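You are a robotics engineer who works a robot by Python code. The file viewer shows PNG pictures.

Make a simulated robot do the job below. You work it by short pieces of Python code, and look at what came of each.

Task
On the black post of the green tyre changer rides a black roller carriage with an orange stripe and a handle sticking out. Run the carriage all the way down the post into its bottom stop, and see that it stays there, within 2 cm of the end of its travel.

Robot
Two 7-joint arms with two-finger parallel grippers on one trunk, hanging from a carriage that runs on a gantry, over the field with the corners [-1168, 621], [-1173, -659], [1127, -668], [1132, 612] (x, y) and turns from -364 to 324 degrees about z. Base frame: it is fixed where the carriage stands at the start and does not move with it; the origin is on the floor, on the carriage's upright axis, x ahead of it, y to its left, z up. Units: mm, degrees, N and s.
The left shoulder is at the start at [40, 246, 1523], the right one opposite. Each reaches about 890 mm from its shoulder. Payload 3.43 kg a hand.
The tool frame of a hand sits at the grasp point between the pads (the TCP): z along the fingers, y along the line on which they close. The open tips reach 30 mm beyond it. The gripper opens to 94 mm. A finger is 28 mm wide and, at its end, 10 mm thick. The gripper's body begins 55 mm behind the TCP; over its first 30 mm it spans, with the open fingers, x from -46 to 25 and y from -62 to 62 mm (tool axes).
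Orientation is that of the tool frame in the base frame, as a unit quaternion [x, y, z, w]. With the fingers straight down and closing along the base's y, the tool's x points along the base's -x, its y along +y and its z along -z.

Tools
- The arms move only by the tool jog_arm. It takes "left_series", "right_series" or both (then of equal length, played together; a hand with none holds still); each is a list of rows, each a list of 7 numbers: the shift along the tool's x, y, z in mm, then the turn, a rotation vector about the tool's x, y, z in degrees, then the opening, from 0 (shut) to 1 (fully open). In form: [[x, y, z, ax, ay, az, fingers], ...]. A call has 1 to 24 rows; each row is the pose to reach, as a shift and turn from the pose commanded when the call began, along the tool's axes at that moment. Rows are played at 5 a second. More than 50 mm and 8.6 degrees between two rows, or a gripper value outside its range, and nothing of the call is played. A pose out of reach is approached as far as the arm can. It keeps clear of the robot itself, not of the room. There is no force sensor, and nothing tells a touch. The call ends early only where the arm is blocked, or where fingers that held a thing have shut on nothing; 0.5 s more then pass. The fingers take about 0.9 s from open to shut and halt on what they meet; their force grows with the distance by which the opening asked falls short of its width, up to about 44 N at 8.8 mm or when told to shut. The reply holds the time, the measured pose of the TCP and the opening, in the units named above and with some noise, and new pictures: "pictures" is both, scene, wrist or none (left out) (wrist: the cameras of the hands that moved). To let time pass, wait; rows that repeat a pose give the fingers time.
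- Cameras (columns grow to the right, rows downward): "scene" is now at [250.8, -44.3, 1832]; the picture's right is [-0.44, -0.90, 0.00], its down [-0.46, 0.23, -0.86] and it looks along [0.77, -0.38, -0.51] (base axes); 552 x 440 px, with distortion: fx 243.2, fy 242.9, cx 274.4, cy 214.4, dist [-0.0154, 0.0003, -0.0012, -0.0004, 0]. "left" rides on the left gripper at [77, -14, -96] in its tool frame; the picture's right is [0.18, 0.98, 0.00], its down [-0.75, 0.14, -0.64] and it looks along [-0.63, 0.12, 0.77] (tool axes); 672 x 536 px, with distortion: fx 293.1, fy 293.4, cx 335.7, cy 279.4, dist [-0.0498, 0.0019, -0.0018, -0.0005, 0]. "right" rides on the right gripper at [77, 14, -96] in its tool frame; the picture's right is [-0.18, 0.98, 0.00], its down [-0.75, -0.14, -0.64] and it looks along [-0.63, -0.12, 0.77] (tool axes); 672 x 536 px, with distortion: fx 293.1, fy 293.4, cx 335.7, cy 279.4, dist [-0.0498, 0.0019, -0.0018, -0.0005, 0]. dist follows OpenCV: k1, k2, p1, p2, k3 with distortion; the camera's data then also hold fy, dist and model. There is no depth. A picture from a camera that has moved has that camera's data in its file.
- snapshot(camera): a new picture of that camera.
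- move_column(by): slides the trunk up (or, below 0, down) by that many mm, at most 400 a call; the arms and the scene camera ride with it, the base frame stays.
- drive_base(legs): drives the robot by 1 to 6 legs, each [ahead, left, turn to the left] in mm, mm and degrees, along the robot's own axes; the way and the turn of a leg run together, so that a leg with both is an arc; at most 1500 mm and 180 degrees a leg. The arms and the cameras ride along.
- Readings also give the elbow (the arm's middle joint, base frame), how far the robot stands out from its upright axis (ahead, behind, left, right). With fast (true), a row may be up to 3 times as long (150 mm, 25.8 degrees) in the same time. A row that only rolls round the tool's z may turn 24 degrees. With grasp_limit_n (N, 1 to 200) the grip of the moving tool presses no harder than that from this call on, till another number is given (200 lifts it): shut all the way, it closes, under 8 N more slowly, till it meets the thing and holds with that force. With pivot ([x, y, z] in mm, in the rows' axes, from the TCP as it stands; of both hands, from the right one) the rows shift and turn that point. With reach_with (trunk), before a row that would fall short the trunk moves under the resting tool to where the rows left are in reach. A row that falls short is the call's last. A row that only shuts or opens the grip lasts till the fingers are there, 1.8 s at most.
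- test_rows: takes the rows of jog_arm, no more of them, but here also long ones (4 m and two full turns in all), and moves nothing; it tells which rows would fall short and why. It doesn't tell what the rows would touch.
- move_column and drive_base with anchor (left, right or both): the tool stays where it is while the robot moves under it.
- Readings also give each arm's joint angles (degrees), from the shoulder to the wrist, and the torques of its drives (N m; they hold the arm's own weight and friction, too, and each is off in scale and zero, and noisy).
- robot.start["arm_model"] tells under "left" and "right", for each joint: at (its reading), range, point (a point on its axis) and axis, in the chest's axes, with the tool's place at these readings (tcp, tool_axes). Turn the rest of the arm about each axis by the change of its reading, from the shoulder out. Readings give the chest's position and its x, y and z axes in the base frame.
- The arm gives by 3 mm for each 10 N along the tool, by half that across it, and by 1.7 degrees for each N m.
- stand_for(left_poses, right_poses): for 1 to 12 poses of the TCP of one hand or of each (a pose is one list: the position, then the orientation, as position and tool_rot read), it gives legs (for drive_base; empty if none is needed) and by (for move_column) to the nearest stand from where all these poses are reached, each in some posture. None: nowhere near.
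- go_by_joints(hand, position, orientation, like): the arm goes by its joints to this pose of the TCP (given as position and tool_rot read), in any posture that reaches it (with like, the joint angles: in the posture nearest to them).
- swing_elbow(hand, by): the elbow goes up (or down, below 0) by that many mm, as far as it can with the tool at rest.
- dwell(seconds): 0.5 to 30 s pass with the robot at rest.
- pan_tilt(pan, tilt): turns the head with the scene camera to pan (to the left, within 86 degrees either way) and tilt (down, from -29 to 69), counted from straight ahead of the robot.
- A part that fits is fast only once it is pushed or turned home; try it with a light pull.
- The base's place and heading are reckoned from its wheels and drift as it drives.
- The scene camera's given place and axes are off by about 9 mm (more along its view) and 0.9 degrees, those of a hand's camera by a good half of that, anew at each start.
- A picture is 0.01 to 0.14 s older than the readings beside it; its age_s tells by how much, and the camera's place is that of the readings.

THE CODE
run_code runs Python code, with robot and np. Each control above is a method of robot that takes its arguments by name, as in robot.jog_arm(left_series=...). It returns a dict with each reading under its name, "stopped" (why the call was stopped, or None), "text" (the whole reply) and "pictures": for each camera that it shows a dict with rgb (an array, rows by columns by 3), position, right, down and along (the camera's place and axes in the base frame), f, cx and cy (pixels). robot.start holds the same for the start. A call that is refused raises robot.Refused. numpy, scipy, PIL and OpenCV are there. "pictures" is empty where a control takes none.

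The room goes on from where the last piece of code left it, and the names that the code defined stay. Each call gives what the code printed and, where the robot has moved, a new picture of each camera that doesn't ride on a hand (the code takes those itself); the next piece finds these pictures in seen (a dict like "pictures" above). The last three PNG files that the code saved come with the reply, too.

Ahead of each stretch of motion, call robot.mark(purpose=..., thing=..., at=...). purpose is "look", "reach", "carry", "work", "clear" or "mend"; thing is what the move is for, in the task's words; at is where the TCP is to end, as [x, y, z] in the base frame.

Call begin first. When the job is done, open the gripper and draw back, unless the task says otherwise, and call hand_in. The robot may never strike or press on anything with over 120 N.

Request:
begin()

```text
The code runs in /workdir/runs/start0.
time: 0.0
left_position: [390.2, 29.3, 1584.6]
left_tool_rot: [0.0, 1.0, 0.0, 0.0]
left_opening: 94.0
left_joint angles: [166.2, 5.8, -130.4, 101.3, -42.6, 68.7, -172.3]
left_joint torques: [10.1, 6.01, 1.81, -8.05, 0.24, 0.0, 0.12]
left_elbow: [140.6, 257.6, 1846.9]
right_position: [387.5, -394.2, 1575.8]
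right_tool_rot: [0.001, 1.0, 0.0, 0.001]
right_opening: 94.0
right_joint angles: [-3.3, 145.7, 17.9, 103.5, -81.9, 56.0, 119.1]
right_joint torques: [9.02, 12.22, 6.58, -8.43, -0.01, 0.01, 0.09]
right_elbow: [85.9, -428.5, 1808.7]
trunk travel left (down, up): [-676.0, 105.0]
robot x, y, heading: [-1.4, -0.0, -0.1]
stands out: [440.0, 94.0, 328.0, 509.0]
chest position: [0.6, -0.5, 1522.9]
chest axes: [[1.0, 0.0, 0.0], [0.0, 1.0, 0.0], [0.0, 0.0, 1.0]]
head pan, tilt: [-26.0, 30.9]
at 0 s; pictures: scene
```

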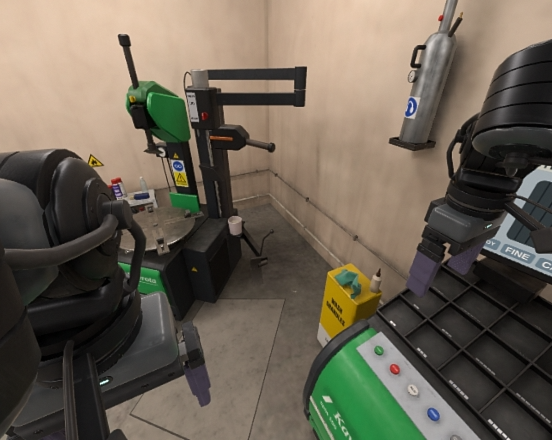

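```python
import json
from PIL import Image
s=robot.start
for k,v in s.items():
    if k not in('pictures','text'): print(k,v)
p=s['pictures']['scene']
print({k:v for k,v in p.items() if k!='rgb'})
im=Image.fromarray(p['rgb']); im.crop((100,20,340,320)).resize((960,1200),Image.LANCZOS).save('a.png')
for c in('left','right'):
    r=robot.snapshot(camera=c)
    Image.fromarray(r['pictures'][c]['rgb']).save(c+'.png')
```

```text
stopped None
time 0.0
left_position [390.2, 29.3, 1584.6]
left_tool_rot [0.0, 1.0, 0.0, 0.0]
left_opening 94.0
left_joint angles [166.2, 5.8, -130.4, 101.3, -42.6, 68.7, -172.3]
left_joint torques [10.1, 6.01, 1.81, -8.05, 0.24, 0.0, 0.12]
left_elbow [140.6, 257.6, 1846.9]
right_position [387.5, -394.2, 1575.8]
right_tool_rot [0.001, 1.0, 0.0, 0.001]
right_opening 94.0
right_joint angles [-3.3, 145.7, 17.9, 103.5, -81.9, 56.0, 119.1]
right_joint torques [9.02, 12.22, 6.58, -8.43, -0.01, 0.01, 0.09]
right_elbow [85.9, -428.5, 1808.7]
trunk travel left (down, up) [-676.0, 105.0]
robot x, y, heading [-1.4, -0.0, -0.1]
stands out [440.0, 94.0, 328.0, 509.0]
chest position [0.6, -0.5, 1522.9]
chest axes [[1.0, 0.0, 0.0], [0.0, 1.0, 0.0], [0.0, 0.0, 1.0]]
head pan, tilt [-26.0, 30.9]
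arm_model {'left': {'at': [166.18, 5.84, -130.39, 101.28, -42.59, 68.73, -172.25], 'range': [[-66.0, 170.0], [-23.0, 147.0], [-147.0, 147.0], [2.0, 144.0], [-84.0, 84.0], [-115.0, 115.0], [-172.0, 172.0]], 'point': [[40.0, 173.2, 0.0], [40.0, 246.2, 0.0], [64.1, 256.5, 98.2], [140.7, 256.9, 324.8], [318.6, 39.5, 278.4], [390.8, 29.6, 250.1], [390.8, 29.6, 195.1]], 'axis': [[0.0, -1.0, 0.0], [-0.9711, 0.0, 0.2388], [-0.2376, -0.1017, -0.966], [0.7239, 0.6446, -0.2459], [-0.3596, 0.0485, -0.9318], [0.1345, 0.9909, -0.0004], [0.0001, 0.0004, 1.0]], 'slides': [False, False, False, False, False, False, False], 'tcp': [390.8, 29.6, 60.1], 'tool_axes': [[-1.0, -0.0003, 0.0001], [-0.0003, 1.0, -0.0004], [-0.0001, -0.0004, -1.0]]}, 'right': {'at': [-3.34, 145.7, 17.88, 103.53, -81.87, 56.01, 119.06], 'range': [[-66.0, 170.0], [-23.0, 147.0], [-147.0, 147.0], [2.0, 144.0], [-84.0, 84.0], [-115.0, 115.0], [-172.0, 172.0]], 'point': [[40.0, -173.2, 0.0], [40.0, -246.2, 0.0], [44.9, -303.5, 83.8], [86.3, -429.2, 283.1], [355.9, -337.4, 286.7], [387.4, -394.0, 243.0], [387.4, -394.0, 188.0]], 'axis': [[0.0, -1.0, 0.0], [-0.9983, 0.0, 0.0583], [0.0482, -0.5636, 0.8247], [-0.2752, 0.7862, 0.5533], [0.2714, -0.4886, 0.8292], [0.8741, 0.4858, 0.0001], [0.0002, -0.0001, -1.0]], 'slides': [False, False, False, False, False, False, False], 'tcp': [387.4, -394.0, 53.0], 'tool_axes': [[-1.0, 0.0, -0.0002], [0.0, 1.0, -0.0001], [0.0002, -0.0001, -1.0]]}}
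{'position': array([ 250.8,  -44.3, 1832. ]), 'right': array([-0.4387, -0.8986,  0.    ]), 'down': array([-0.4619,  0.2255, -0.8578]), 'along': array([ 0.7708, -0.3763, -0.514 ]), 'f': 243.2, 'cx': 274.4, 'cy': 214.4, 'fy': 242.9, 'dist': array([-0.0154,  0.0003, -0.0012, -0.0004,  0.    ]), 'model': 'radial', 'age_s': 0.044}
at 0 s; pictures: a.png, left.png, right.png
```

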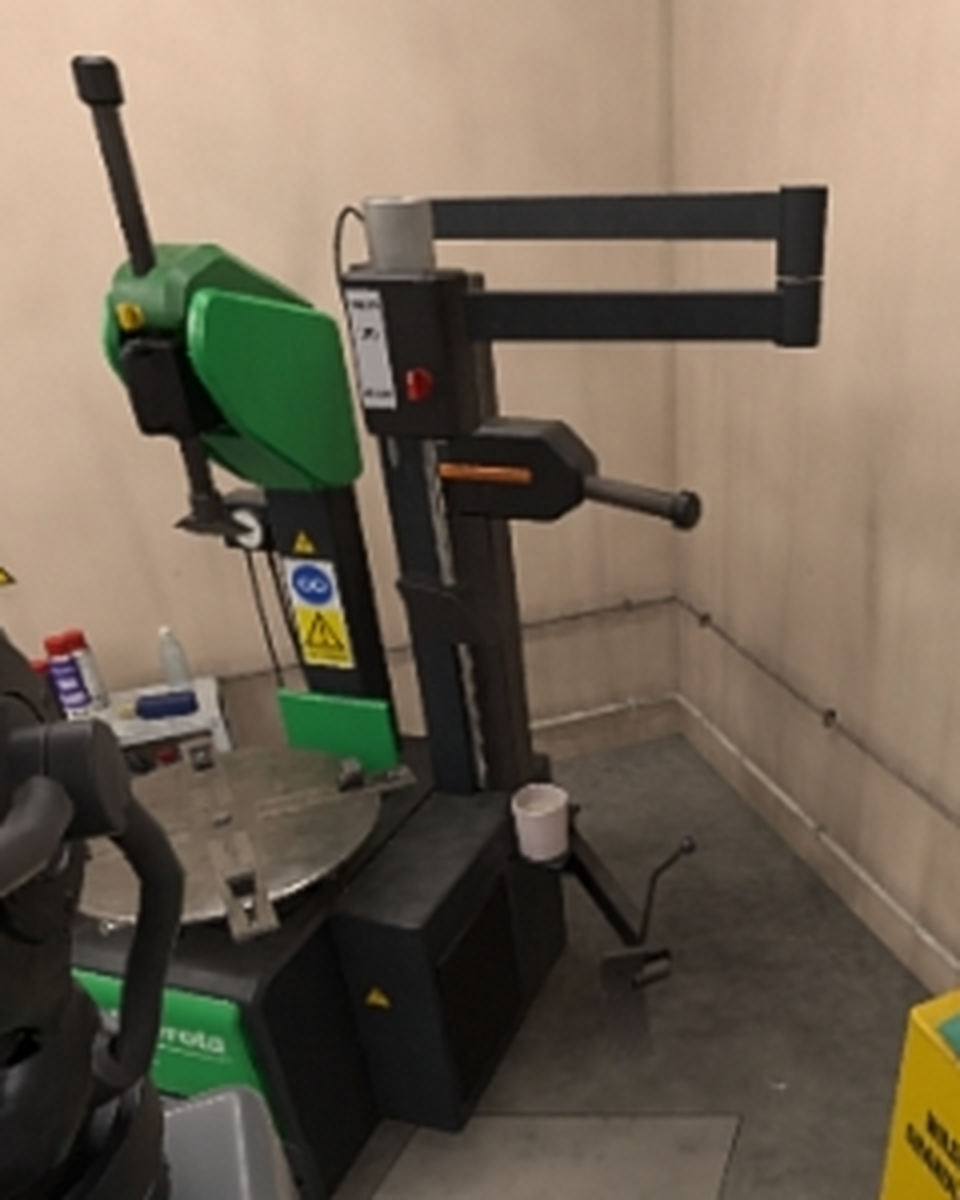

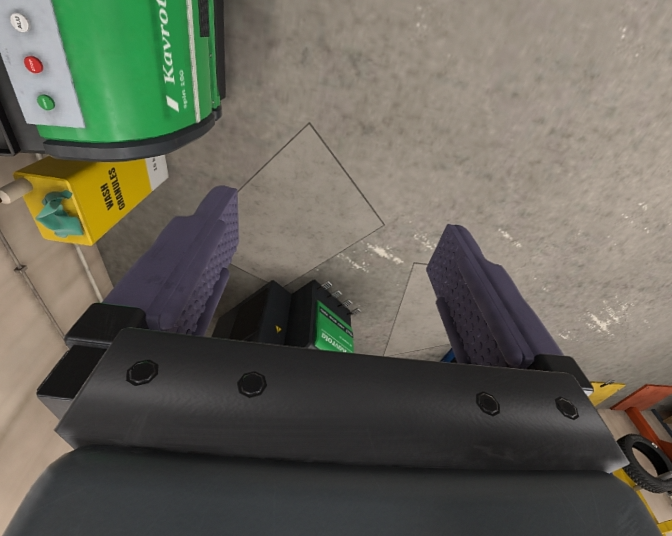

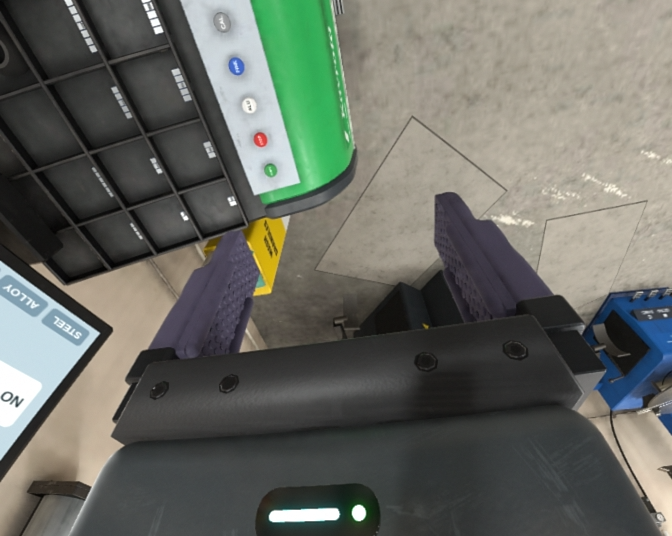

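```python
import cv2
from scipy.spatial.transform import Rotation as R
np.set_printoptions(precision=3,suppress=True)
def ray(p,u,v):
    K=np.array([[p['f'],0,p['cx']],[0,p.get('fy',p['f']),p['cy']],[0,0,1]])
    x,y=cv2.undistortPoints(np.array([[[u,v]]],float),K,np.array(p['dist'],float))[0,0]
    d=x*np.array(p['right'])+y*np.array(p['down'])+np.array(p['along'])
    return np.array(p['position'],float),d/np.linalg.norm(d)
def onz(p,u,v,z=0):
    o,d=ray(p,u,v); return o+d*(z-o[2])/d[2]
def proj(p,X):
    X=np.atleast_2d(np.array(X,float))-p['position']
    C=np.stack([X@p['right'],X@p['down'],X@p['along']],1)
    K=np.array([[p['f'],0,p['cx']],[0,p.get('fy',p['f']),p['cy']],[0,0,1]])
    return cv2.projectPoints(C,np.zeros(3),np.zeros(3),K,np.array(p['dist'],float))[0][:,0]
def tri(*obs):
    A=np.zeros((3,3));b=np.zeros(3);rs=[]
    for p,u,v in obs:
        o,d=ray(p,u,v);M=np.eye(3)-np.outer(d,d);A+=M;b+=M@o;rs.append((o,M))
    X=np.linalg.solve(A,b)
    return X,[round(float(np.linalg.norm(M@(X-o))),1) for o,M in rs]
def crop(p,box,name,sc=4):
    im=Image.fromarray(p['rgb']).crop(box); im.resize((im.width*sc,im.height*sc),Image.BICUBIC).save(name)
P0=s['pictures']['scene']
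for n,uv in dict(boxfront=(214,303),boxleft=(195,299),boxback=(241,256),corner=(270,203),wall=(325,260),yellow=(322,345),plate1=(285,299),plate2=(216,299),foot=(262,267)).items():
    print(n,onz(P0,*uv))
for n,uv in dict(knob=(271.5,147),root=(247,141),post=(228,217),cup=(235,220)).items():
    print(n,ray(P0,*uv))
```

```text
boxfront [1823.245 -198.603    0.   ]
boxleft [1944.825  -50.765    0.   ]
boxback [2334.341 -637.603    0.   ]
corner [ 3346.022 -1477.528     0.   ]
wall [ 1857.708 -1458.013     0.   ]
yellow [1063.546 -851.767    0.   ]
plate1 [1579.586 -802.625    0.   ]
plate2 [1859.923 -226.574   -0.   ]
foot [2064.406 -781.083    0.   ]
knob (array([ 250.8,  -44.3, 1832. ]), array([ 0.871, -0.413, -0.266]))
root (array([ 250.8,  -44.3, 1832. ]), array([ 0.914, -0.327, -0.242]))
post (array([ 250.8,  -44.3, 1832. ]), array([ 0.834, -0.199, -0.514]))
cup (array([ 250.8,  -44.3, 1832. ]), array([ 0.82 , -0.223, -0.527]))
at 0 s; pictures: none, as the robot has not moved
```

```python
robot.mark(purpose="reach",thing="handle of the roller carriage",at=[1950,-800,1320])
r=robot.drive_base(legs=[[850,0,0]])
print(r['text'])
P1=r['pictures']['scene']
Image.fromarray(P1['rgb']).resize((1380,1100),Image.BICUBIC).save('a.png')
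```

```text
time: 4.6
left_position: [1247.9, 23.0, 1583.3]
left_tool_rot: [0.003, 1.0, 0.0, 0.0]
left_opening: 94.0
left_joint angles: [166.2, 5.8, -130.4, 101.3, -42.6, 68.7, -172.3]
left_joint torques: [10.25, 6.58, 2.07, -8.14, 0.22, -0.12, 0.17]
left_elbow: [1000.8, 251.5, 1847.9]
right_position: [1240.6, -398.9, 1576.0]
right_tool_rot: [0.004, 1.0, 0.0, 0.0]
right_opening: 94.0
right_joint angles: [-3.4, 145.7, 17.9, 103.5, -81.9, 56.0, 119.0]
right_joint torques: [9.41, 11.68, 6.51, -8.22, 0.05, -0.11, 0.14]
right_elbow: [939.0, -435.8, 1808.7]
trunk travel left (down, up): [-676.0, 105.0]
robot x, y, heading: [857.9, -3.5, -0.4]
stands out: [440.0, 94.0, 328.0, 509.0]
chest position: [855.7, -3.1, 1523.4]
chest axes: [[1.0, -0.0078, -0.0002], [0.0078, 1.0, 0.0], [0.0002, 0.0, 1.0]]
head pan, tilt: [-26.0, 30.9]
at 5 s; pictures: scene, a.png
```

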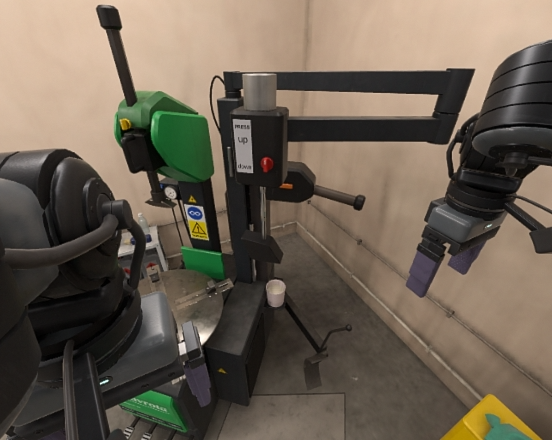

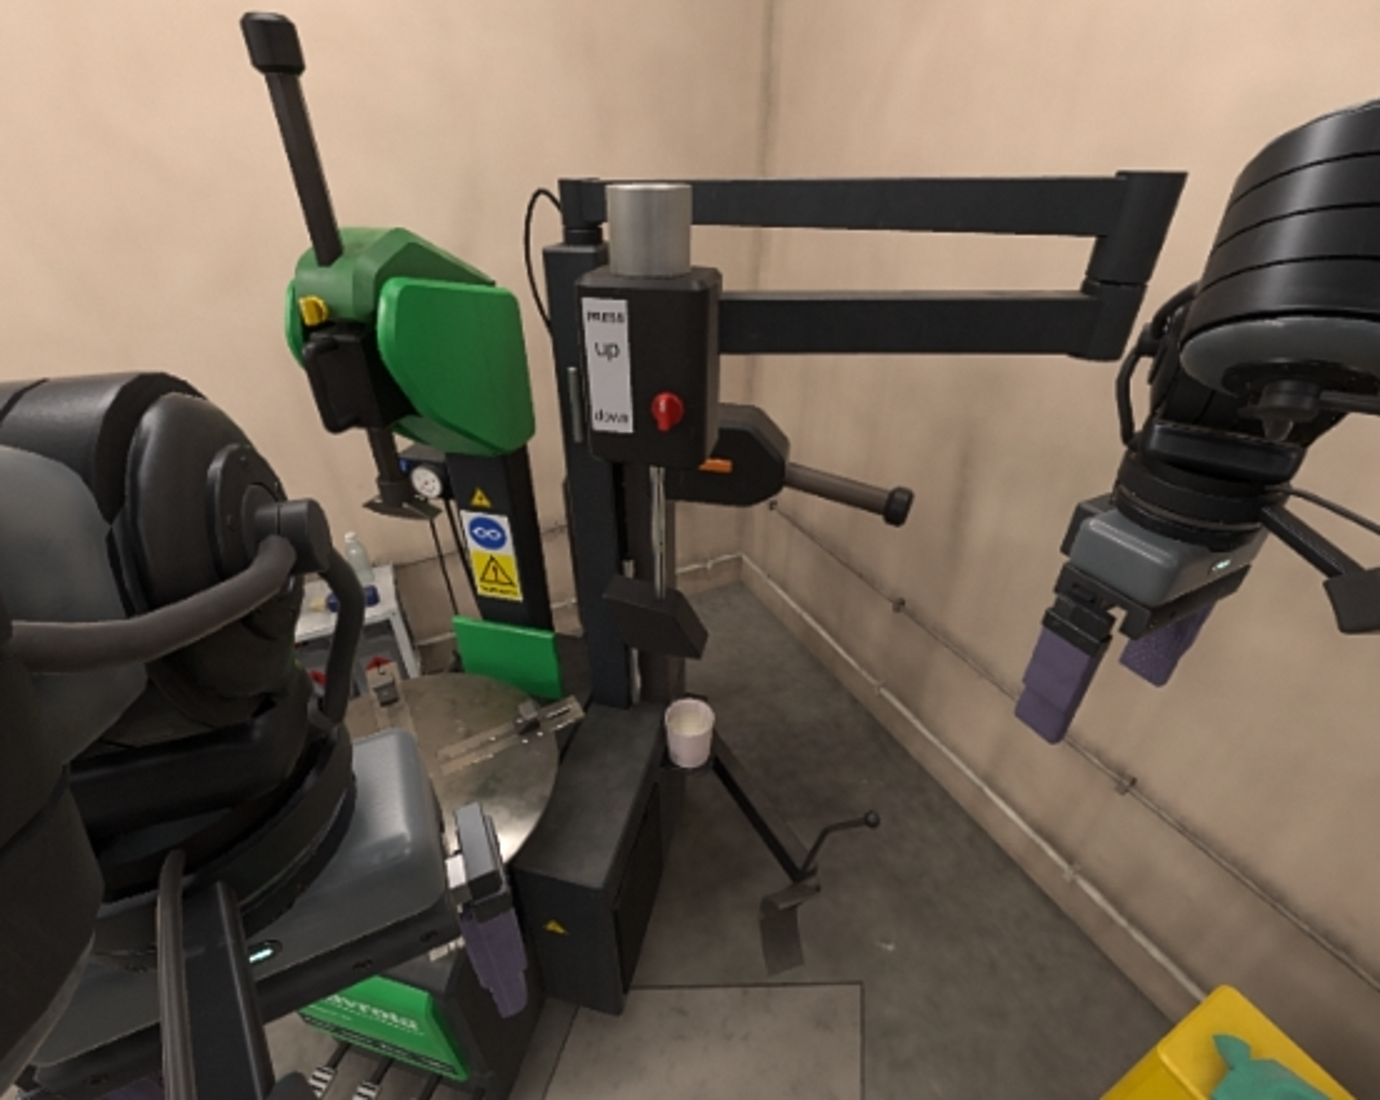

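```python
def a0(x,y): return (P0,100+(x+.5)/4-.5,20+(y+.5)/4-.5)
def a1(x,y): return (P1,(x+.5)/2.5-.5,(y+.5)/2.5-.5)
pts=dict(knob=((686,509),(899,506)),root=((588,487),(789,475)),red=((418,384),(667,410)),stripe_end=((530,475),(731,466)),
 elbowtop=((804,188),(1152,173)),elbowbot=((797,345),(1095,358)),cyltop=((397,200),(649,186)),cup=((540,797),(689,715)),ball=((688,845),(871,818)),
 boxfront=((458,1130),(620,1012)),boxtop=((423,928),(607,888)),plate=((741,1118),(861,984)),pressfoot=((478,640),(699,657)),hextop=((95,60),(266,17)),headbot=((465,436),(700,467)),corner=((680,697),(741,555)))
for n,(a,b) in pts.items(): print(n,*tri(a0(*a),a1(*b)))
crop(P1,(220,140,380,320),'a.png',6)
crop(P0,(180,110,290,240),'b.png',8)
```

```text
knob [1720.916 -735.18  1380.889] [4.4, 4.4]
root [1855.315 -613.587 1402.131] [2.4, 2.4]
red [1690.937 -318.031 1611.571] [3.0, 3.0]
stripe_end [1889.536 -522.057 1423.945] [3.6, 3.6]
elbowtop [1564.902 -843.595 1840.33 ] [4.5, 4.5]
elbowbot [1555.109 -836.516 1644.375] [6.0, 6.0]
cyltop [1785.428 -343.199 1826.166] [5.2, 5.2]
cup [2048.724 -527.102  688.849] [2.7, 2.7]
ball [1572.475 -664.065  814.469] [3.4, 3.4]
boxfront [1777.161 -198.234   64.133] [1.7, 1.7]
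boxtop [1756.873 -201.69   652.406] [0.1, 0.1]
plate [1574.428 -796.998    5.526] [1.5, 1.5]
pressfoot [1694.179 -360.325 1229.847] [1.4, 1.4]
hextop [2313.947  -12.939 2020.549] [2.5, 2.5]
headbot [1707.655 -373.181 1530.487] [9.1, 9.1]
corner [ 3272.935 -1434.627   198.12 ] [5.6, 5.6]
at 5 s; pictures: a.png, b.png
```

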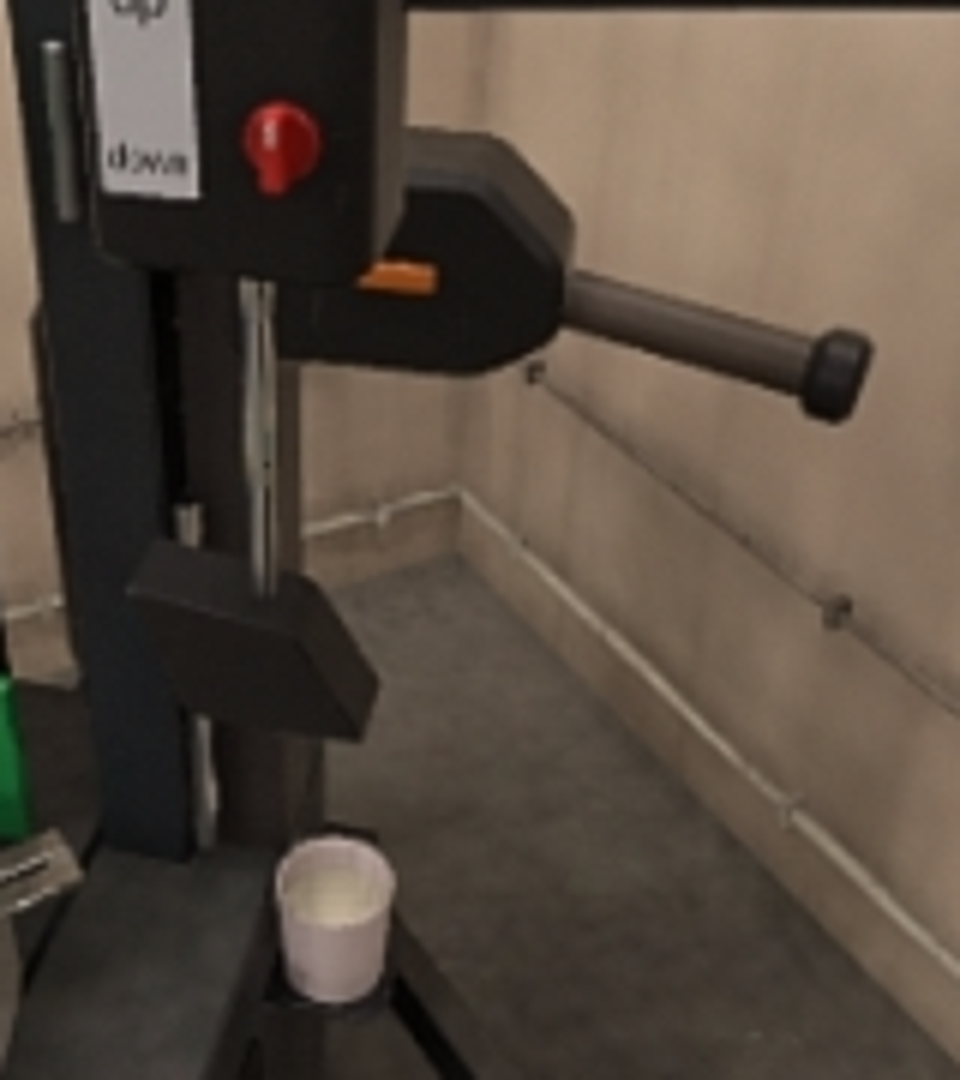

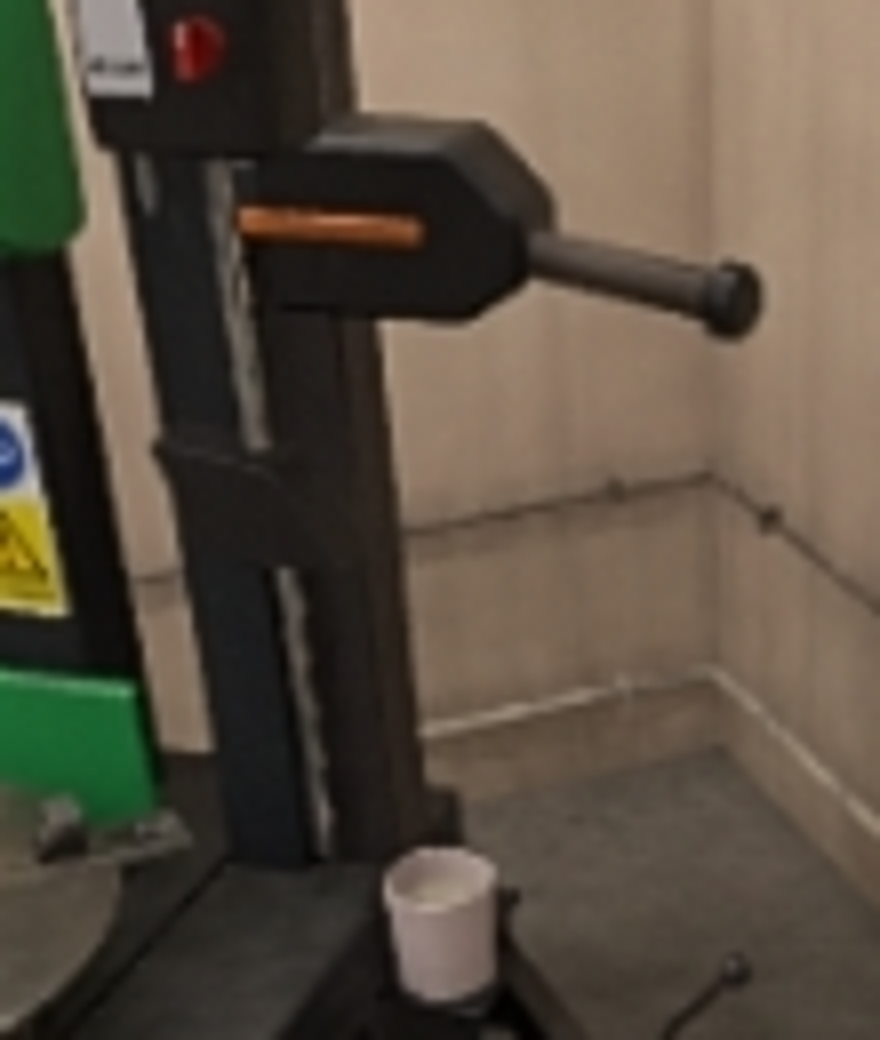

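```python
def c0(x,y): return (P0,180+(x+.5)/8-.5,110+(y+.5)/8-.5)
def c1(x,y): return (P1,220+(x+.5)/6-.5,140+(y+.5)/6-.5)
pts=dict(postbl=((228,858),(100,845)),rodbot=((325,855),(207,845)),knob=((731,299),(836,376)),root=((533,254),(566,298)),stripe=((423,233),(436,279)),
 carr_bot=((468,320),(478,373)),carr_topfront=((440,160),(470,188)),carr_topback=((483,122),(502,137)),footL=((157,442),(128,592)),ball=((737,970),(772,1123)))
for n,(a,b) in pts.items(): print(n,*tri(c0(*a),c1(*b)))
def avg(cam,n=6):
    ps=[robot.snapshot(camera=cam)['pictures'][cam] for i in range(n)]
    p=dict(ps[-1]); p['rgb']=np.mean([q['rgb'] for q in ps],0)
    for k in('position','right','down','along'): p[k]=np.mean([q[k] for q in ps],0)
    return p
def crop(p,box,name,sc=4,g=0.6):
    a=np.array(p['rgb'],np.float32)[box[1]:box[3],box[0]:box[2]]
    a=cv2.resize(a,None,fx=sc,fy=sc,interpolation=cv2.INTER_CUBIC).clip(0,255)
    Image.fromarray((255*(a/255)**g).astype(np.uint8)).save(name)
P1a=avg('scene')
crop(P1a,(200,60,380,400),'a.png',4,0.5)
```

```text
postbl [2207.226 -327.4    677.658] [1.2, 1.2]
rodbot [2146.399 -424.898  689.115] [0.8, 0.8]
knob [1721.528 -733.99  1380.338] [4.6, 4.6]
root [1865.328 -613.866 1400.104] [2.6, 2.6]
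stripe [1895.527 -526.092 1420.44 ] [3.2, 3.2]
carr_bot [1883.636 -556.654 1345.366] [2.5, 2.5]
carr_topfront [1895.228 -547.837 1480.632] [0.8, 0.8]
carr_topback [1938.666 -600.93  1497.114] [3.5, 3.5]
footL [1797.384 -262.363 1306.879] [4.9, 4.9]
ball [1572.524 -664.742  814.912] [3.2, 3.2]
at 5 s; pictures: a.png
```

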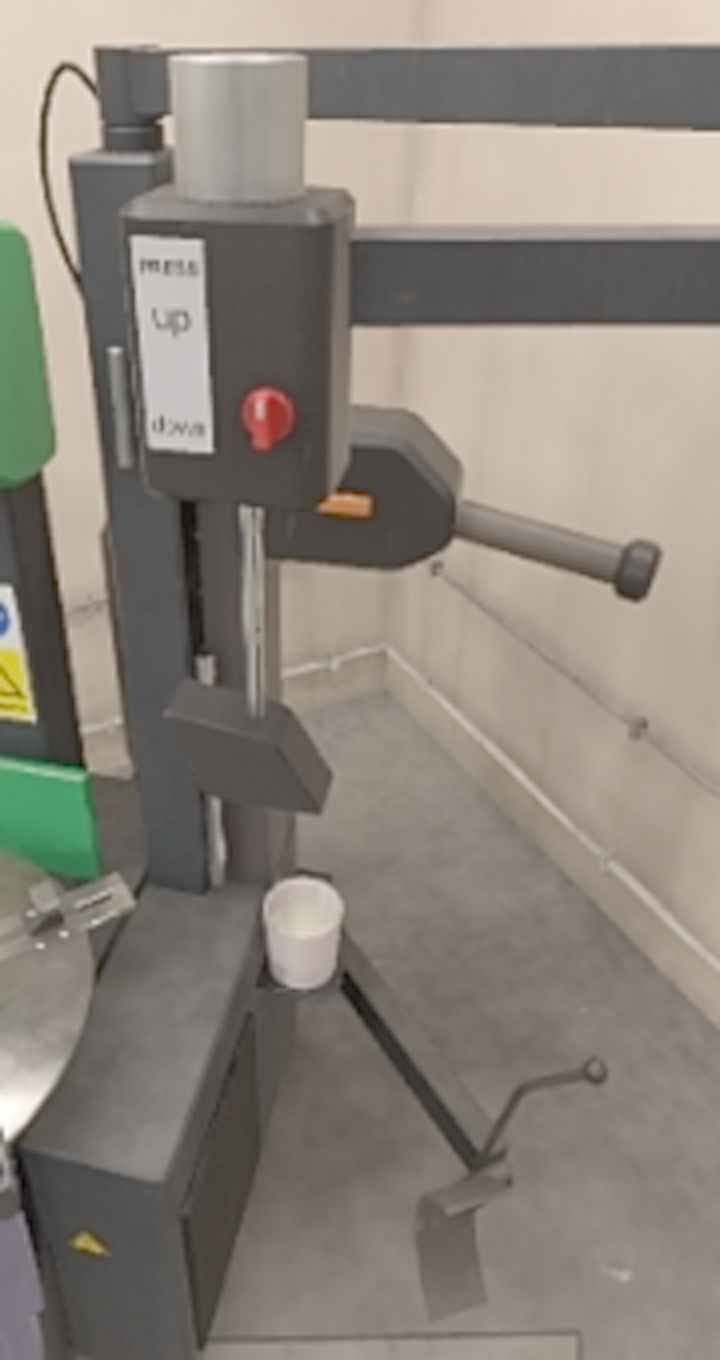

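```python
from scipy.optimize import least_squares
M=s['arm_model']['right']
at=np.array(M['at']);PT=np.array(M['point']);AX=np.array(M['axis']);AX/=np.linalg.norm(AX,axis=1)[:,None];RG=np.array(M['range'])
T0=np.array(M['tool_axes']).T
def fk(q):
    Rm=np.eye(3);t=np.zeros(3);ps=[];axs=[];fr=[]
    for i in range(7):
        ps.append(Rm@PT[i]+t);axs.append(Rm@AX[i])
        Ri=R.from_rotvec(AX[i]*np.radians(q[i]-at[i])).as_matrix()
        t=t+Rm@(PT[i]-Ri@PT[i]);Rm=Rm@Ri;fr.append((Rm,t))
    return Rm@np.array(M['tcp'])+t,Rm@T0,np.array(ps),np.array(axs),fr
def toolR(yaw,pitch=0,cam='right'):
    y,p=np.radians([yaw,pitch]);z=np.array([np.cos(y)*np.cos(p),np.sin(y)*np.cos(p),-np.sin(p)])
    x=np.array([np.sin(y),-np.cos(y),0])*(1 if cam=='right' else -1)
    return np.stack([x,np.cross(z,x),z],1)
def ik(p,Rt,q0,w=0.02):
    def f(q):
        a,b=fk(q)[:2]
        return np.r_[a-p,300*R.from_matrix(b@Rt.T).as_rotvec(),w*(q-q0)]
    o=least_squares(f,np.clip(q0,RG[:,0]+1,RG[:,1]-1),bounds=(RG[:,0],RG[:,1]),max_nfev=60)
    return o.x,np.linalg.norm(o.fun[:6])
rng=np.random.default_rng(0)
ch=np.array([1080,-200,1240])
for cam in('right','left'):
  for z in(1395,900):
    print(cam,z)
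    out=[]
    for k in range(14):
        q0=rng.uniform(RG[:,0],RG[:,1]) if k else at
        q,e=ik(np.array([1780,-680,z])-ch,toolR(-32,0,cam),q0)
        if e<1: out.append((fk(q)[2][3]+ch,q,k))
    for el,q,k in sorted(out,key=lambda a:a[0][2]): print('  ',k,q.round(),el.round())
```

```text
right 1395
   7 [  62.   10.    2.   87.   39.  -54. -121.] [1429. -509. 1112.]
   6 [ 61.  32. -16.  89.  24. -64. -82.] [1390. -617. 1123.]
   10 [  67.   -5.   19.   87.   40.  -45. -143.] [1444. -426. 1137.]
   3 [  82.  -23.   47.   88.   34.  -33. -169.] [1441. -335. 1215.]
   5 [ 79.  55. -47.  89. -20. -65. -16.] [1333. -711. 1221.]
   8 [ 80.  55. -48.  89. -21. -65. -14.] [1332. -712. 1225.]
   12 [117.  58. -96.  88. -38. -56.  24.] [1305. -718. 1329.]
   0 [-28. 147.  21.  88. -37. -37.  69.] [1282. -621. 1482.]
   13 [-28. 147.  21.  88. -37. -37.  69.] [1282. -621. 1482.]
   11 [-28. 147.  21.  88. -37. -37.  69.] [1282. -621. 1482.]
right 900
   5 [ 22.  16.  -9.  64.  33.  -6. -72.] [1272. -535.  949.]
   10 [  33.  -13.   49.   67.   -8.    4. -123.] [1317. -391.  968.]
   9 [ 77.  -8. 147.  59. -50. -32. 164.] [1443. -413. 1140.]
   11 [ 77.  -8. 147.  59. -50. -32. 164.] [1443. -413. 1140.]
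   1 [ 77.  -8. 147.  59. -50. -32. 164.] [1443. -413. 1140.]
   6 [  83.   36. -147.   66.   17.  -68.   45.] [1399. -632. 1180.]
   12 [  83.   36. -147.   66.   17.  -68.   45.] [1399. -632. 1180.]
left 1395
   7 [ 60.  25. -11.  88.  31. -62.  84.] [1404. -584. 1114.]
   1 [ 60.  27. -12.  89.  29. -63.  88.] [1400. -593. 1116.]
   8 [ 60.  28. -13.  89.  28. -63.  90.] [1399. -598. 1117.]
   11 [ 61.  30. -14.  89.  26. -64.  94.] [1394. -607. 1120.]
   4 [ 63.  40. -23.  90.  11. -67. 118.] [1370. -655. 1144.]
   9 [ 65.  45. -28.  90.   2. -67. 131.] [1359. -675. 1161.]
   0 [ 70.  50. -35.  90.  -8. -67. 147.] [1347. -694. 1186.]
   2 [ 82. -23.  47.  88.  34. -33.  11.] [1441. -335. 1215.]
   12 [ 129.   55. -113.   87.  -40.  -52. -145.] [1297. -708. 1367.]
   6 [ -41.  130.   51.   87.  -41.  -48. -135.] [1290. -692. 1403.]
left 900
   0 [22.  7.  7. 65. 23.  0. 94.] [1274. -492.  940.]
   5 [24. -2. 23. 67. 11.  4. 79.] [1285. -446.  943.]
   10 [ 22.  14.  -5.  64.  30.  -4. 105.] [1272. -524.  946.]
   4 [ 32.  33. -49.  60.  48. -24. 138.] [1293. -613. 1000.]
   12 [ 45. -19.  76.  65. -25.  -1.  36.] [1358. -363. 1012.]
   6 [ 39.  38. -68.  59.  50. -34. 150.] [1309. -634. 1029.]
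   11 [  56.   43. -101.   60.   48.  -49.  172.] [1340. -653. 1083.]
   8 [ 64. -18. 116.  62. -42. -15.   7.] [1412. -370. 1083.]
   13 [  83.   36. -147.   66.   17.  -68. -135.] [1399. -632. 1180.]
   3 [  83.   36. -147.   66.   17.  -68. -135.] [1399. -632. 1180.]
at 5 s; pictures: none, as the robot has not moved
```

```python
def d1(x,y): return (P1a,200+(x+.5)/4-.5,60+(y+.5)/4-.5)
A,B,C,D=[onz(*d1(*uv),z=660) for uv in[(22,1149),(165,1180),(258,940),(148,884)]]
for a,b in((A,B),(B,C),(A,D)): print(a,b,np.degrees(np.arctan2(*(b-a)[1::-1])))
for z in(1385,1400,1415):
    k=onz(*c1(836,376),z=z);ro=onz(*c1(566,298),z=z);print(z,k,ro,np.degrees(np.arctan2(*(k-ro)[1::-1])),np.linalg.norm(k-ro))
def graspR(axdeg,pitch,skew):
    Rt=toolR(axdeg+90,pitch,'right')
    return Rt@R.from_rotvec([0,-np.radians(skew),0]).as_matrix()
for ch in([1080,-200,1200],[1080,-200,1120],[1040,-250,1150],[1100,-150,1150]):
  for pitch,skew in((20,12),):
    Rt=graspR(-133,pitch,skew);print(ch,Rt[:,2])
    q=np.array([-20,135,30,88,-37,-37,69.])
    for z in range(1400,790,-100):
        q,e=ik(np.array([1765,-670,z])-ch,Rt,q);print('  ',z,q.round(),round(e,1),(fk(q)[2][[3,4,5]]+ch).round().tolist())
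```

```text
[1871.416  -49.271  660.   ] [1757.386 -194.126  660.   ] -128.2100364801347
[1757.386 -194.126  660.   ] [2038.464 -443.846  660.   ] -41.61906065142665
[1871.416  -49.271  660.   ] [2221.004 -331.991  660.   ] -38.96335391583808
1385 [1710.2   -718.756 1385.   ] [1888.174 -629.199 1385.   ] -153.28813064250625 199.23593101422978
1400 [1689.972 -696.301 1400.   ] [1861.973 -609.749 1400.   ] -153.28813064250625 192.55016151710794
1415 [1669.744 -673.846 1415.   ] [1835.773 -590.299 1415.   ] -153.28813064250627 185.86439201998616
[1080, -200, 1200] [ 0.814 -0.475 -0.335]
   1400 [-27. 147.  34.  75. -53. -10.  64.] 0.0 [[1275.0, -617.0, 1450.0], [1548.0, -551.0, 1500.0], [1610.0, -580.0, 1464.0]]
   1300 [-30. 141.  31.  87. -49. -21.  70.] 0.0 [[1281.0, -645.0, 1424.0], [1553.0, -559.0, 1412.0], [1610.0, -580.0, 1364.0]]
   1200 [-37. 139.  28.  94. -43. -31.  74.] 0.0 [[1301.0, -659.0, 1395.0], [1560.0, -567.0, 1322.0], [1610.0, -580.0, 1264.0]]
   1100 [-47. 138.  25.  95. -36. -40.  77.] 0.0 [[1331.0, -661.0, 1359.0], [1568.0, -573.0, 1229.0], [1610.0, -580.0, 1164.0]]
   1000 [-59. 141.  23.  92. -27. -47.  78.] 0.0 [[1367.0, -651.0, 1314.0], [1575.0, -577.0, 1133.0], [1610.0, -580.0, 1064.0]]
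   900 [-66. 147.  14.  90. -17. -48.  85.] 30.2 [[1396.0, -625.0, 1289.0], [1565.0, -586.0, 1063.0], [1594.0, -591.0, 991.0]]
   800 [-66. 147.   7.  93.  -9. -46.  84.] 106.5 [[1394.0, -627.0, 1288.0], [1538.0, -606.0, 1043.0], [1564.0, -606.0, 970.0]]
[1080, -200, 1120] [ 0.814 -0.475 -0.335]
   1400 [-35. 147.  58.  55. -65. -13.  45.] 0.0 [[1305.0, -608.0, 1355.0], [1545.0, -558.0, 1500.0], [1610.0, -580.0, 1464.0]]
   1300 [-37. 137.  57.  75. -62. -23.  54.] 0.0 [[1295.0, -659.0, 1320.0], [1549.0, -567.0, 1410.0], [1610.0, -580.0, 1364.0]]
   1200 [-42. 131.  53.  87. -57. -32.  60.] 0.0 [[1295.0, -687.0, 1284.0], [1555.0, -575.0, 1318.0], [1610.0, -580.0, 1264.0]]
   1100 [-49. 127.  49.  94. -49. -41.  62.] 0.0 [[1304.0, -701.0, 1251.0], [1561.0, -582.0, 1224.0], [1610.0, -580.0, 1164.0]]
   1000 [-58. 128.  43.  95. -37. -47.  63.] 0.0 [[1321.0, -702.0, 1220.0], [1566.0, -589.0, 1127.0], [1610.0, -580.0, 1064.0]]
   900 [-66. 134.  33.  91. -24. -51.  68.] 0.0 [[1358.0, -677.0, 1197.0], [1572.0, -589.0, 1031.0], [1610.0, -580.0, 964.0]]
   800 [-66. 147.  12.  91. -15. -48.  85.] 44.9 [[1395.0, -625.0, 1209.0], [1558.0, -592.0, 978.0], [1587.0, -594.0, 906.0]]
[1040, -250, 1150] [ 0.814 -0.475 -0.335]
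   1400 [-59. 147. 106.  51. -71. -47.  27.] 5.0 [[1334.0, -656.0, 1311.0], [1543.0, -606.0, 1498.0], [1607.0, -582.0, 1460.0]]
   1300 [-66. 139. 100.  68. -70. -47.  40.] 0.0 [[1329.0, -697.0, 1267.0], [1554.0, -601.0, 1413.0], [1610.0, -580.0, 1364.0]]
   1200 [-66. 133.  83.  80. -62. -46.  52.] 0.0 [[1314.0, -722.0, 1250.0], [1559.0, -594.0, 1321.0], [1610.0, -580.0, 1264.0]]
   1100 [-66. 133.  66.  86. -51. -47.  60.] 0.0 [[1314.0, -726.0, 1240.0], [1564.0, -591.0, 1226.0], [1610.0, -580.0, 1164.0]]
   1000 [-66. 139.  46.  86. -39. -47.  70.] 0.0 [[1336.0, -702.0, 1240.0], [1571.0, -584.0, 1131.0], [1610.0, -580.0, 1064.0]]
   900 [-66. 147.  26.  87. -27. -46.  82.] 28.8 [[1358.0, -669.0, 1243.0], [1558.0, -592.0, 1055.0], [1591.0, -595.0, 985.0]]
   800 [-66. 147.  17.  91. -16. -45.  82.] 94.8 [[1356.0, -673.0, 1240.0], [1527.0, -620.0, 1019.0], [1558.0, -618.0, 947.0]]
[1100, -150, 1150] [ 0.814 -0.475 -0.335]
   1400 [-23. 145.  32.  68. -52.  -3.  56.] 0.0 [[1277.0, -576.0, 1404.0], [1546.0, -545.0, 1493.0], [1610.0, -580.0, 1464.0]]
   1300 [-24. 138.  29.  83. -48. -15.  62.] 0.0 [[1271.0, -613.0, 1377.0], [1548.0, -557.0, 1405.0], [1610.0, -580.0, 1364.0]]
   1200 [-28. 133.  26.  93. -43. -26.  65.] 0.0 [[1279.0, -636.0, 1348.0], [1554.0, -566.0, 1315.0], [1610.0, -580.0, 1264.0]]
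   1100 [-37. 131.  22.  97. -34. -36.  66.] 0.0 [[1300.0, -646.0, 1316.0], [1560.0, -575.0, 1223.0], [1610.0, -580.0, 1164.0]]
   1000 [-49. 131.  19.  96. -23. -43.  67.] 0.0 [[1334.0, -643.0, 1281.0], [1565.0, -582.0, 1128.0], [1610.0, -580.0, 1064.0]]
   900 [-64. 136.  18.  90. -12. -48.  69.] 0.0 [[1376.0, -627.0, 1234.0], [1571.0, -585.0, 1031.0], [1610.0, -580.0, 964.0]]
   800 [-66. 147.   3.  90.  -7. -47.  85.] 55.4 [[1413.0, -579.0, 1237.0], [1558.0, -583.0, 992.0], [1587.0, -588.0, 920.0]]
at 5 s; pictures: none, as the robot has not moved
```

```python
robot.mark(purpose="reach",thing="handle of the roller carriage",at=[1775,-680,1392])
r=robot.move_column(by=-380)
print(r['text'])
P2=avg('scene')
print(P2['position'],P2['along'])
crop(P2,(200,40,400,300),'a.png',5,0.55)
```

```text
time: 9.7
left_position: [1249.2, 23.9, 1204.3]
left_tool_rot: [0.003, 1.0, 0.0, 0.0]
left_opening: 94.0
left_joint angles: [166.3, 5.8, -130.5, 101.2, -42.5, 68.8, -172.2]
left_joint torques: [9.66, 6.32, 2.29, -7.78, 0.32, -0.04, 0.2]
left_elbow: [999.5, 251.8, 1471.8]
right_position: [1242.0, -400.6, 1197.4]
right_tool_rot: [0.005, 1.0, 0.0, 0.0]
right_opening: 94.0
right_joint angles: [-3.3, 145.8, 17.7, 103.5, -81.7, 56.1, 119.1]
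right_joint torques: [8.47, 11.72, 6.72, -8.14, 0.11, -0.1, 0.1]
right_elbow: [938.2, -433.2, 1427.8]
trunk travel left (down, up): [-296.0, 485.0]
robot x, y, heading: [858.2, -3.5, -0.4]
stands out: [440.0, 94.0, 328.0, 509.0]
chest position: [856.3, -2.8, 1143.7]
chest axes: [[1.0, -0.0078, 0.0], [0.0078, 1.0, 0.0], [0.0, 0.0, 1.0]]
head pan, tilt: [-26.0, 30.9]
[1107.8  -49.6 1452.6] [ 0.768 -0.382 -0.514]
at 10 s; pictures: scene, a.png
```

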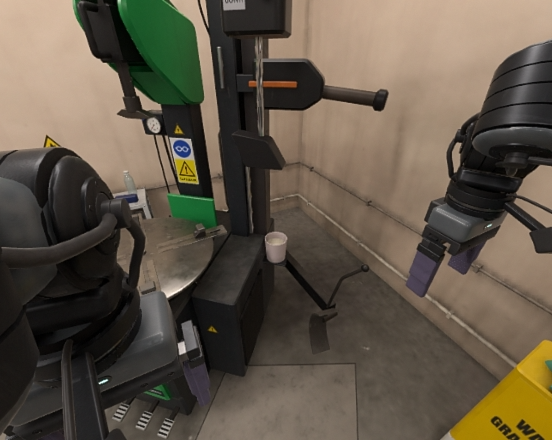

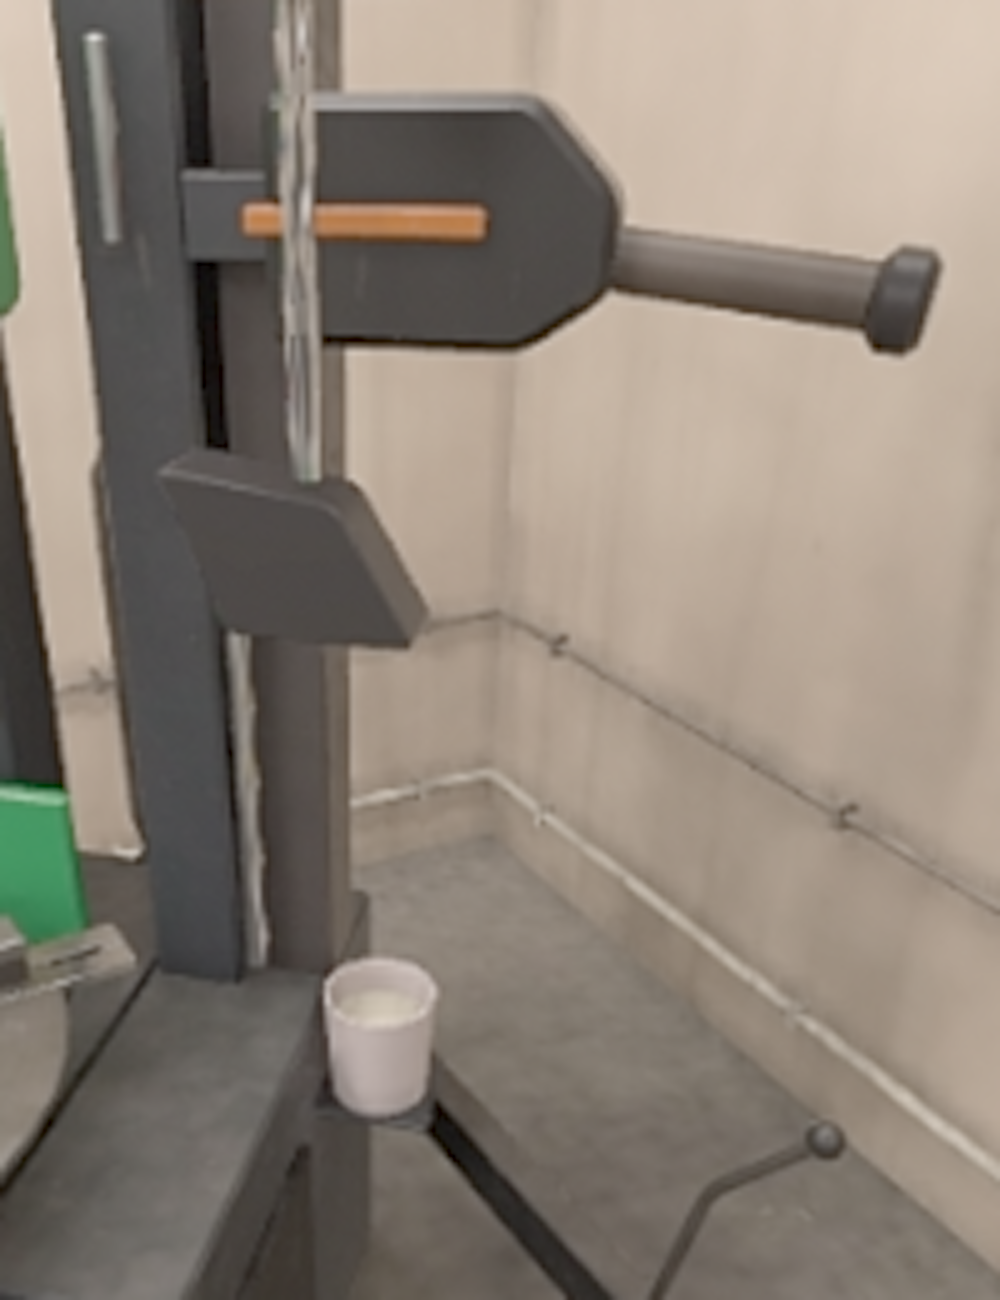

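```python
def c2(x,y): return (P2,200+(x+.5)/5-.5,40+(y+.5)/5-.5)
pts=dict(postbl=((228,858),(100,845),(160,973)),rodbot=((325,855),(207,845),(256,966)),knob=((731,299),(836,376),(902,300)),neck=((703,291),(806,364),(872,294)),root=((533,254),(566,298),(615,259)),stripe=((423,233),(436,279),(487,223)),
 carr_bot=((468,320),(478,373),(515,349)),carr_topfront=((440,160),(470,188),(523,108)),footL=((157,442),(128,592),(160,472)),ball=((737,970),(772,1123),(825,1140)))
X={}
for n,(a,b,c) in pts.items():
    X[n]=tri(c1(*b),c2(*c))[0]
    print(n,*tri(c0(*a),c1(*b),c2(*c)),*tri(c1(*b),c2(*c)))
d=X['knob']-X['root'];print(d,np.linalg.norm(d),np.degrees(np.arctan2(d[1],d[0])),np.degrees(np.arcsin(d[2]/np.linalg.norm(d))))
mid=(X['knob']+X['root'])/2
for a,b,m in(((752,243),(742,311),mid),((915,248),(890,352),X['knob'])):
    o,d1_=ray(*c2(*a));_,d2_=ray(*c2(*b));print('dia',np.linalg.norm(d1_-d2_)*np.linalg.norm(m-o))
print('footR',tri(c1(378,685),c2(428,613)))
```

```text
postbl [2212.688 -329.187  666.94 ] [6.7, 3.4, 9.8] [2261.646 -341.681  619.804] [1.7, 1.7]
rodbot [2153.026 -425.718  680.007] [4.9, 1.5, 6.3] [2179.349 -434.691  653.059] [1.2, 1.2]
knob [1729.933 -740.923 1373.582] [7.6, 3.0, 4.9] [1731.874 -743.893 1368.527] [0.7, 0.7]
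neck [1741.435 -722.841 1379.216] [8.5, 0.9, 7.7] [1750.645 -734.952 1370.828] [1.5, 1.5]
root [1882.227 -623.078 1390.815] [6.7, 2.2, 4.7] [1887.334 -628.063 1385.62 ] [0.4, 0.4]
stripe [1910.617 -533.501 1412.709] [6.1, 2.4, 4.0] [1912.638 -535.386 1408.847] [1.0, 1.0]
carr_bot [1909.01  -566.454 1332.103] [7.2, 4.9, 5.8] [1911.814 -568.59  1327.083] [3.9, 3.9]
carr_topfront [1901.361 -551.564 1477.579] [2.6, 0.5, 2.5] [1903.995 -554.046 1475.801] [1.0, 1.0]
footL [1817.656 -265.542 1293.77 ] [8.8, 3.9, 5.1] [1818.809 -263.853 1288.949] [0.3, 0.3]
ball [1572.543 -664.918  810.091] [6.4, 1.8, 6.5] [1583.29  -678.698  787.005] [1.6, 1.6]
[-155.46  -115.83   -17.094] 194.61941120402037 -143.3109742466084 -5.038833764894197
dia 41.680411457762865
dia 61.80712670208249
footR (array([1767.039, -415.557, 1196.163]), [0.8, 0.8])
at 10 s; pictures: none, as the robot has not moved
```

```python
Rt=graspR(-141,20,12)
ch=np.array([1095,-190,1144]);q=np.array([-20,135,30,88,-37,-37,69.])
for z in range(1380,790,-80):
    q,e=ik(np.array([1793,-695,z])-ch,Rt,q);print('  ',z,q.round(),round(e,1),(fk(q)[2][[3,4,5]]+ch).round().tolist())
robot.mark(purpose="reach",thing="handle of the roller carriage",at=[1793,-695,1378])
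r=robot.drive_base(legs=[[240,-180,0]])
print(r['text'])
P3=avg('scene')
print(P3['position'],P3['along'])
crop(P3,(170,20,440,340),'a.png',4,0.55)
```

```text
1380 [-39. 147.  55.  54. -65. -18.  50.] 0.0 [[1337.0, -599.0, 1364.0], [1592.0, -558.0, 1485.0], [1652.0, -584.0, 1444.0]]
   1300 [-41. 140.  54.  69. -63. -26.  58.] 0.0 [[1330.0, -636.0, 1338.0], [1595.0, -565.0, 1413.0], [1652.0, -584.0, 1364.0]]
   1220 [-45. 135.  51.  79. -59. -33.  64.] 0.0 [[1331.0, -659.0, 1311.0], [1600.0, -570.0, 1340.0], [1652.0, -584.0, 1284.0]]
   1140 [-51. 132.  48.  84. -54. -39.  67.] 0.0 [[1338.0, -671.0, 1284.0], [1605.0, -575.0, 1265.0], [1652.0, -584.0, 1204.0]]
   1060 [-57. 132.  45.  86. -47. -44.  70.] 0.0 [[1350.0, -675.0, 1257.0], [1610.0, -580.0, 1189.0], [1652.0, -584.0, 1124.0]]
   980 [-65. 133.  42.  85. -39. -48.  71.] 0.0 [[1368.0, -669.0, 1227.0], [1614.0, -583.0, 1112.0], [1652.0, -584.0, 1044.0]]
   900 [-66. 147.  20.  83. -32. -44.  91.] 9.9 [[1412.0, -612.0, 1235.0], [1616.0, -570.0, 1041.0], [1646.0, -588.0, 971.0]]
   820 [-66. 147.  12.  87. -22. -44.  92.] 63.0 [[1410.0, -615.0, 1233.0], [1588.0, -591.0, 1012.0], [1615.0, -604.0, 940.0]]
time: 11.9
left_position: [1489.5, -156.7, 1203.4]
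left_tool_rot: [0.001, 1.0, 0.0, -0.001]
left_opening: 94.0
left_joint angles: [166.2, 5.8, -130.4, 101.3, -42.5, 68.7, -172.2]
left_joint torques: [10.23, 6.38, 2.07, -7.81, 0.29, -0.08, 0.16]
left_elbow: [1241.9, 67.9, 1470.1]
right_position: [1485.4, -582.1, 1196.0]
right_tool_rot: [0.001, 1.0, -0.001, 0.0]
right_opening: 94.0
right_joint angles: [-3.3, 145.7, 17.8, 103.6, -81.7, 56.0, 119.2]
right_joint torques: [9.29, 11.6, 6.82, -8.13, 0.09, -0.12, 0.12]
right_elbow: [1186.3, -616.5, 1426.3]
trunk travel left (down, up): [-297.0, 484.0]
robot x, y, heading: [1103.4, -185.1, -0.1]
stands out: [439.0, 94.0, 328.0, 509.0]
chest position: [1098.7, -186.1, 1143.8]
chest axes: [[1.0, -0.0015, -0.0006], [0.0015, 1.0, 0.0004], [0.0006, -0.0004, 1.0]]
head pan, tilt: [-26.0, 30.9]
[1349.7 -231.  1452.4] [ 0.77  -0.377 -0.515]
at 12 s; pictures: scene, a.png
```

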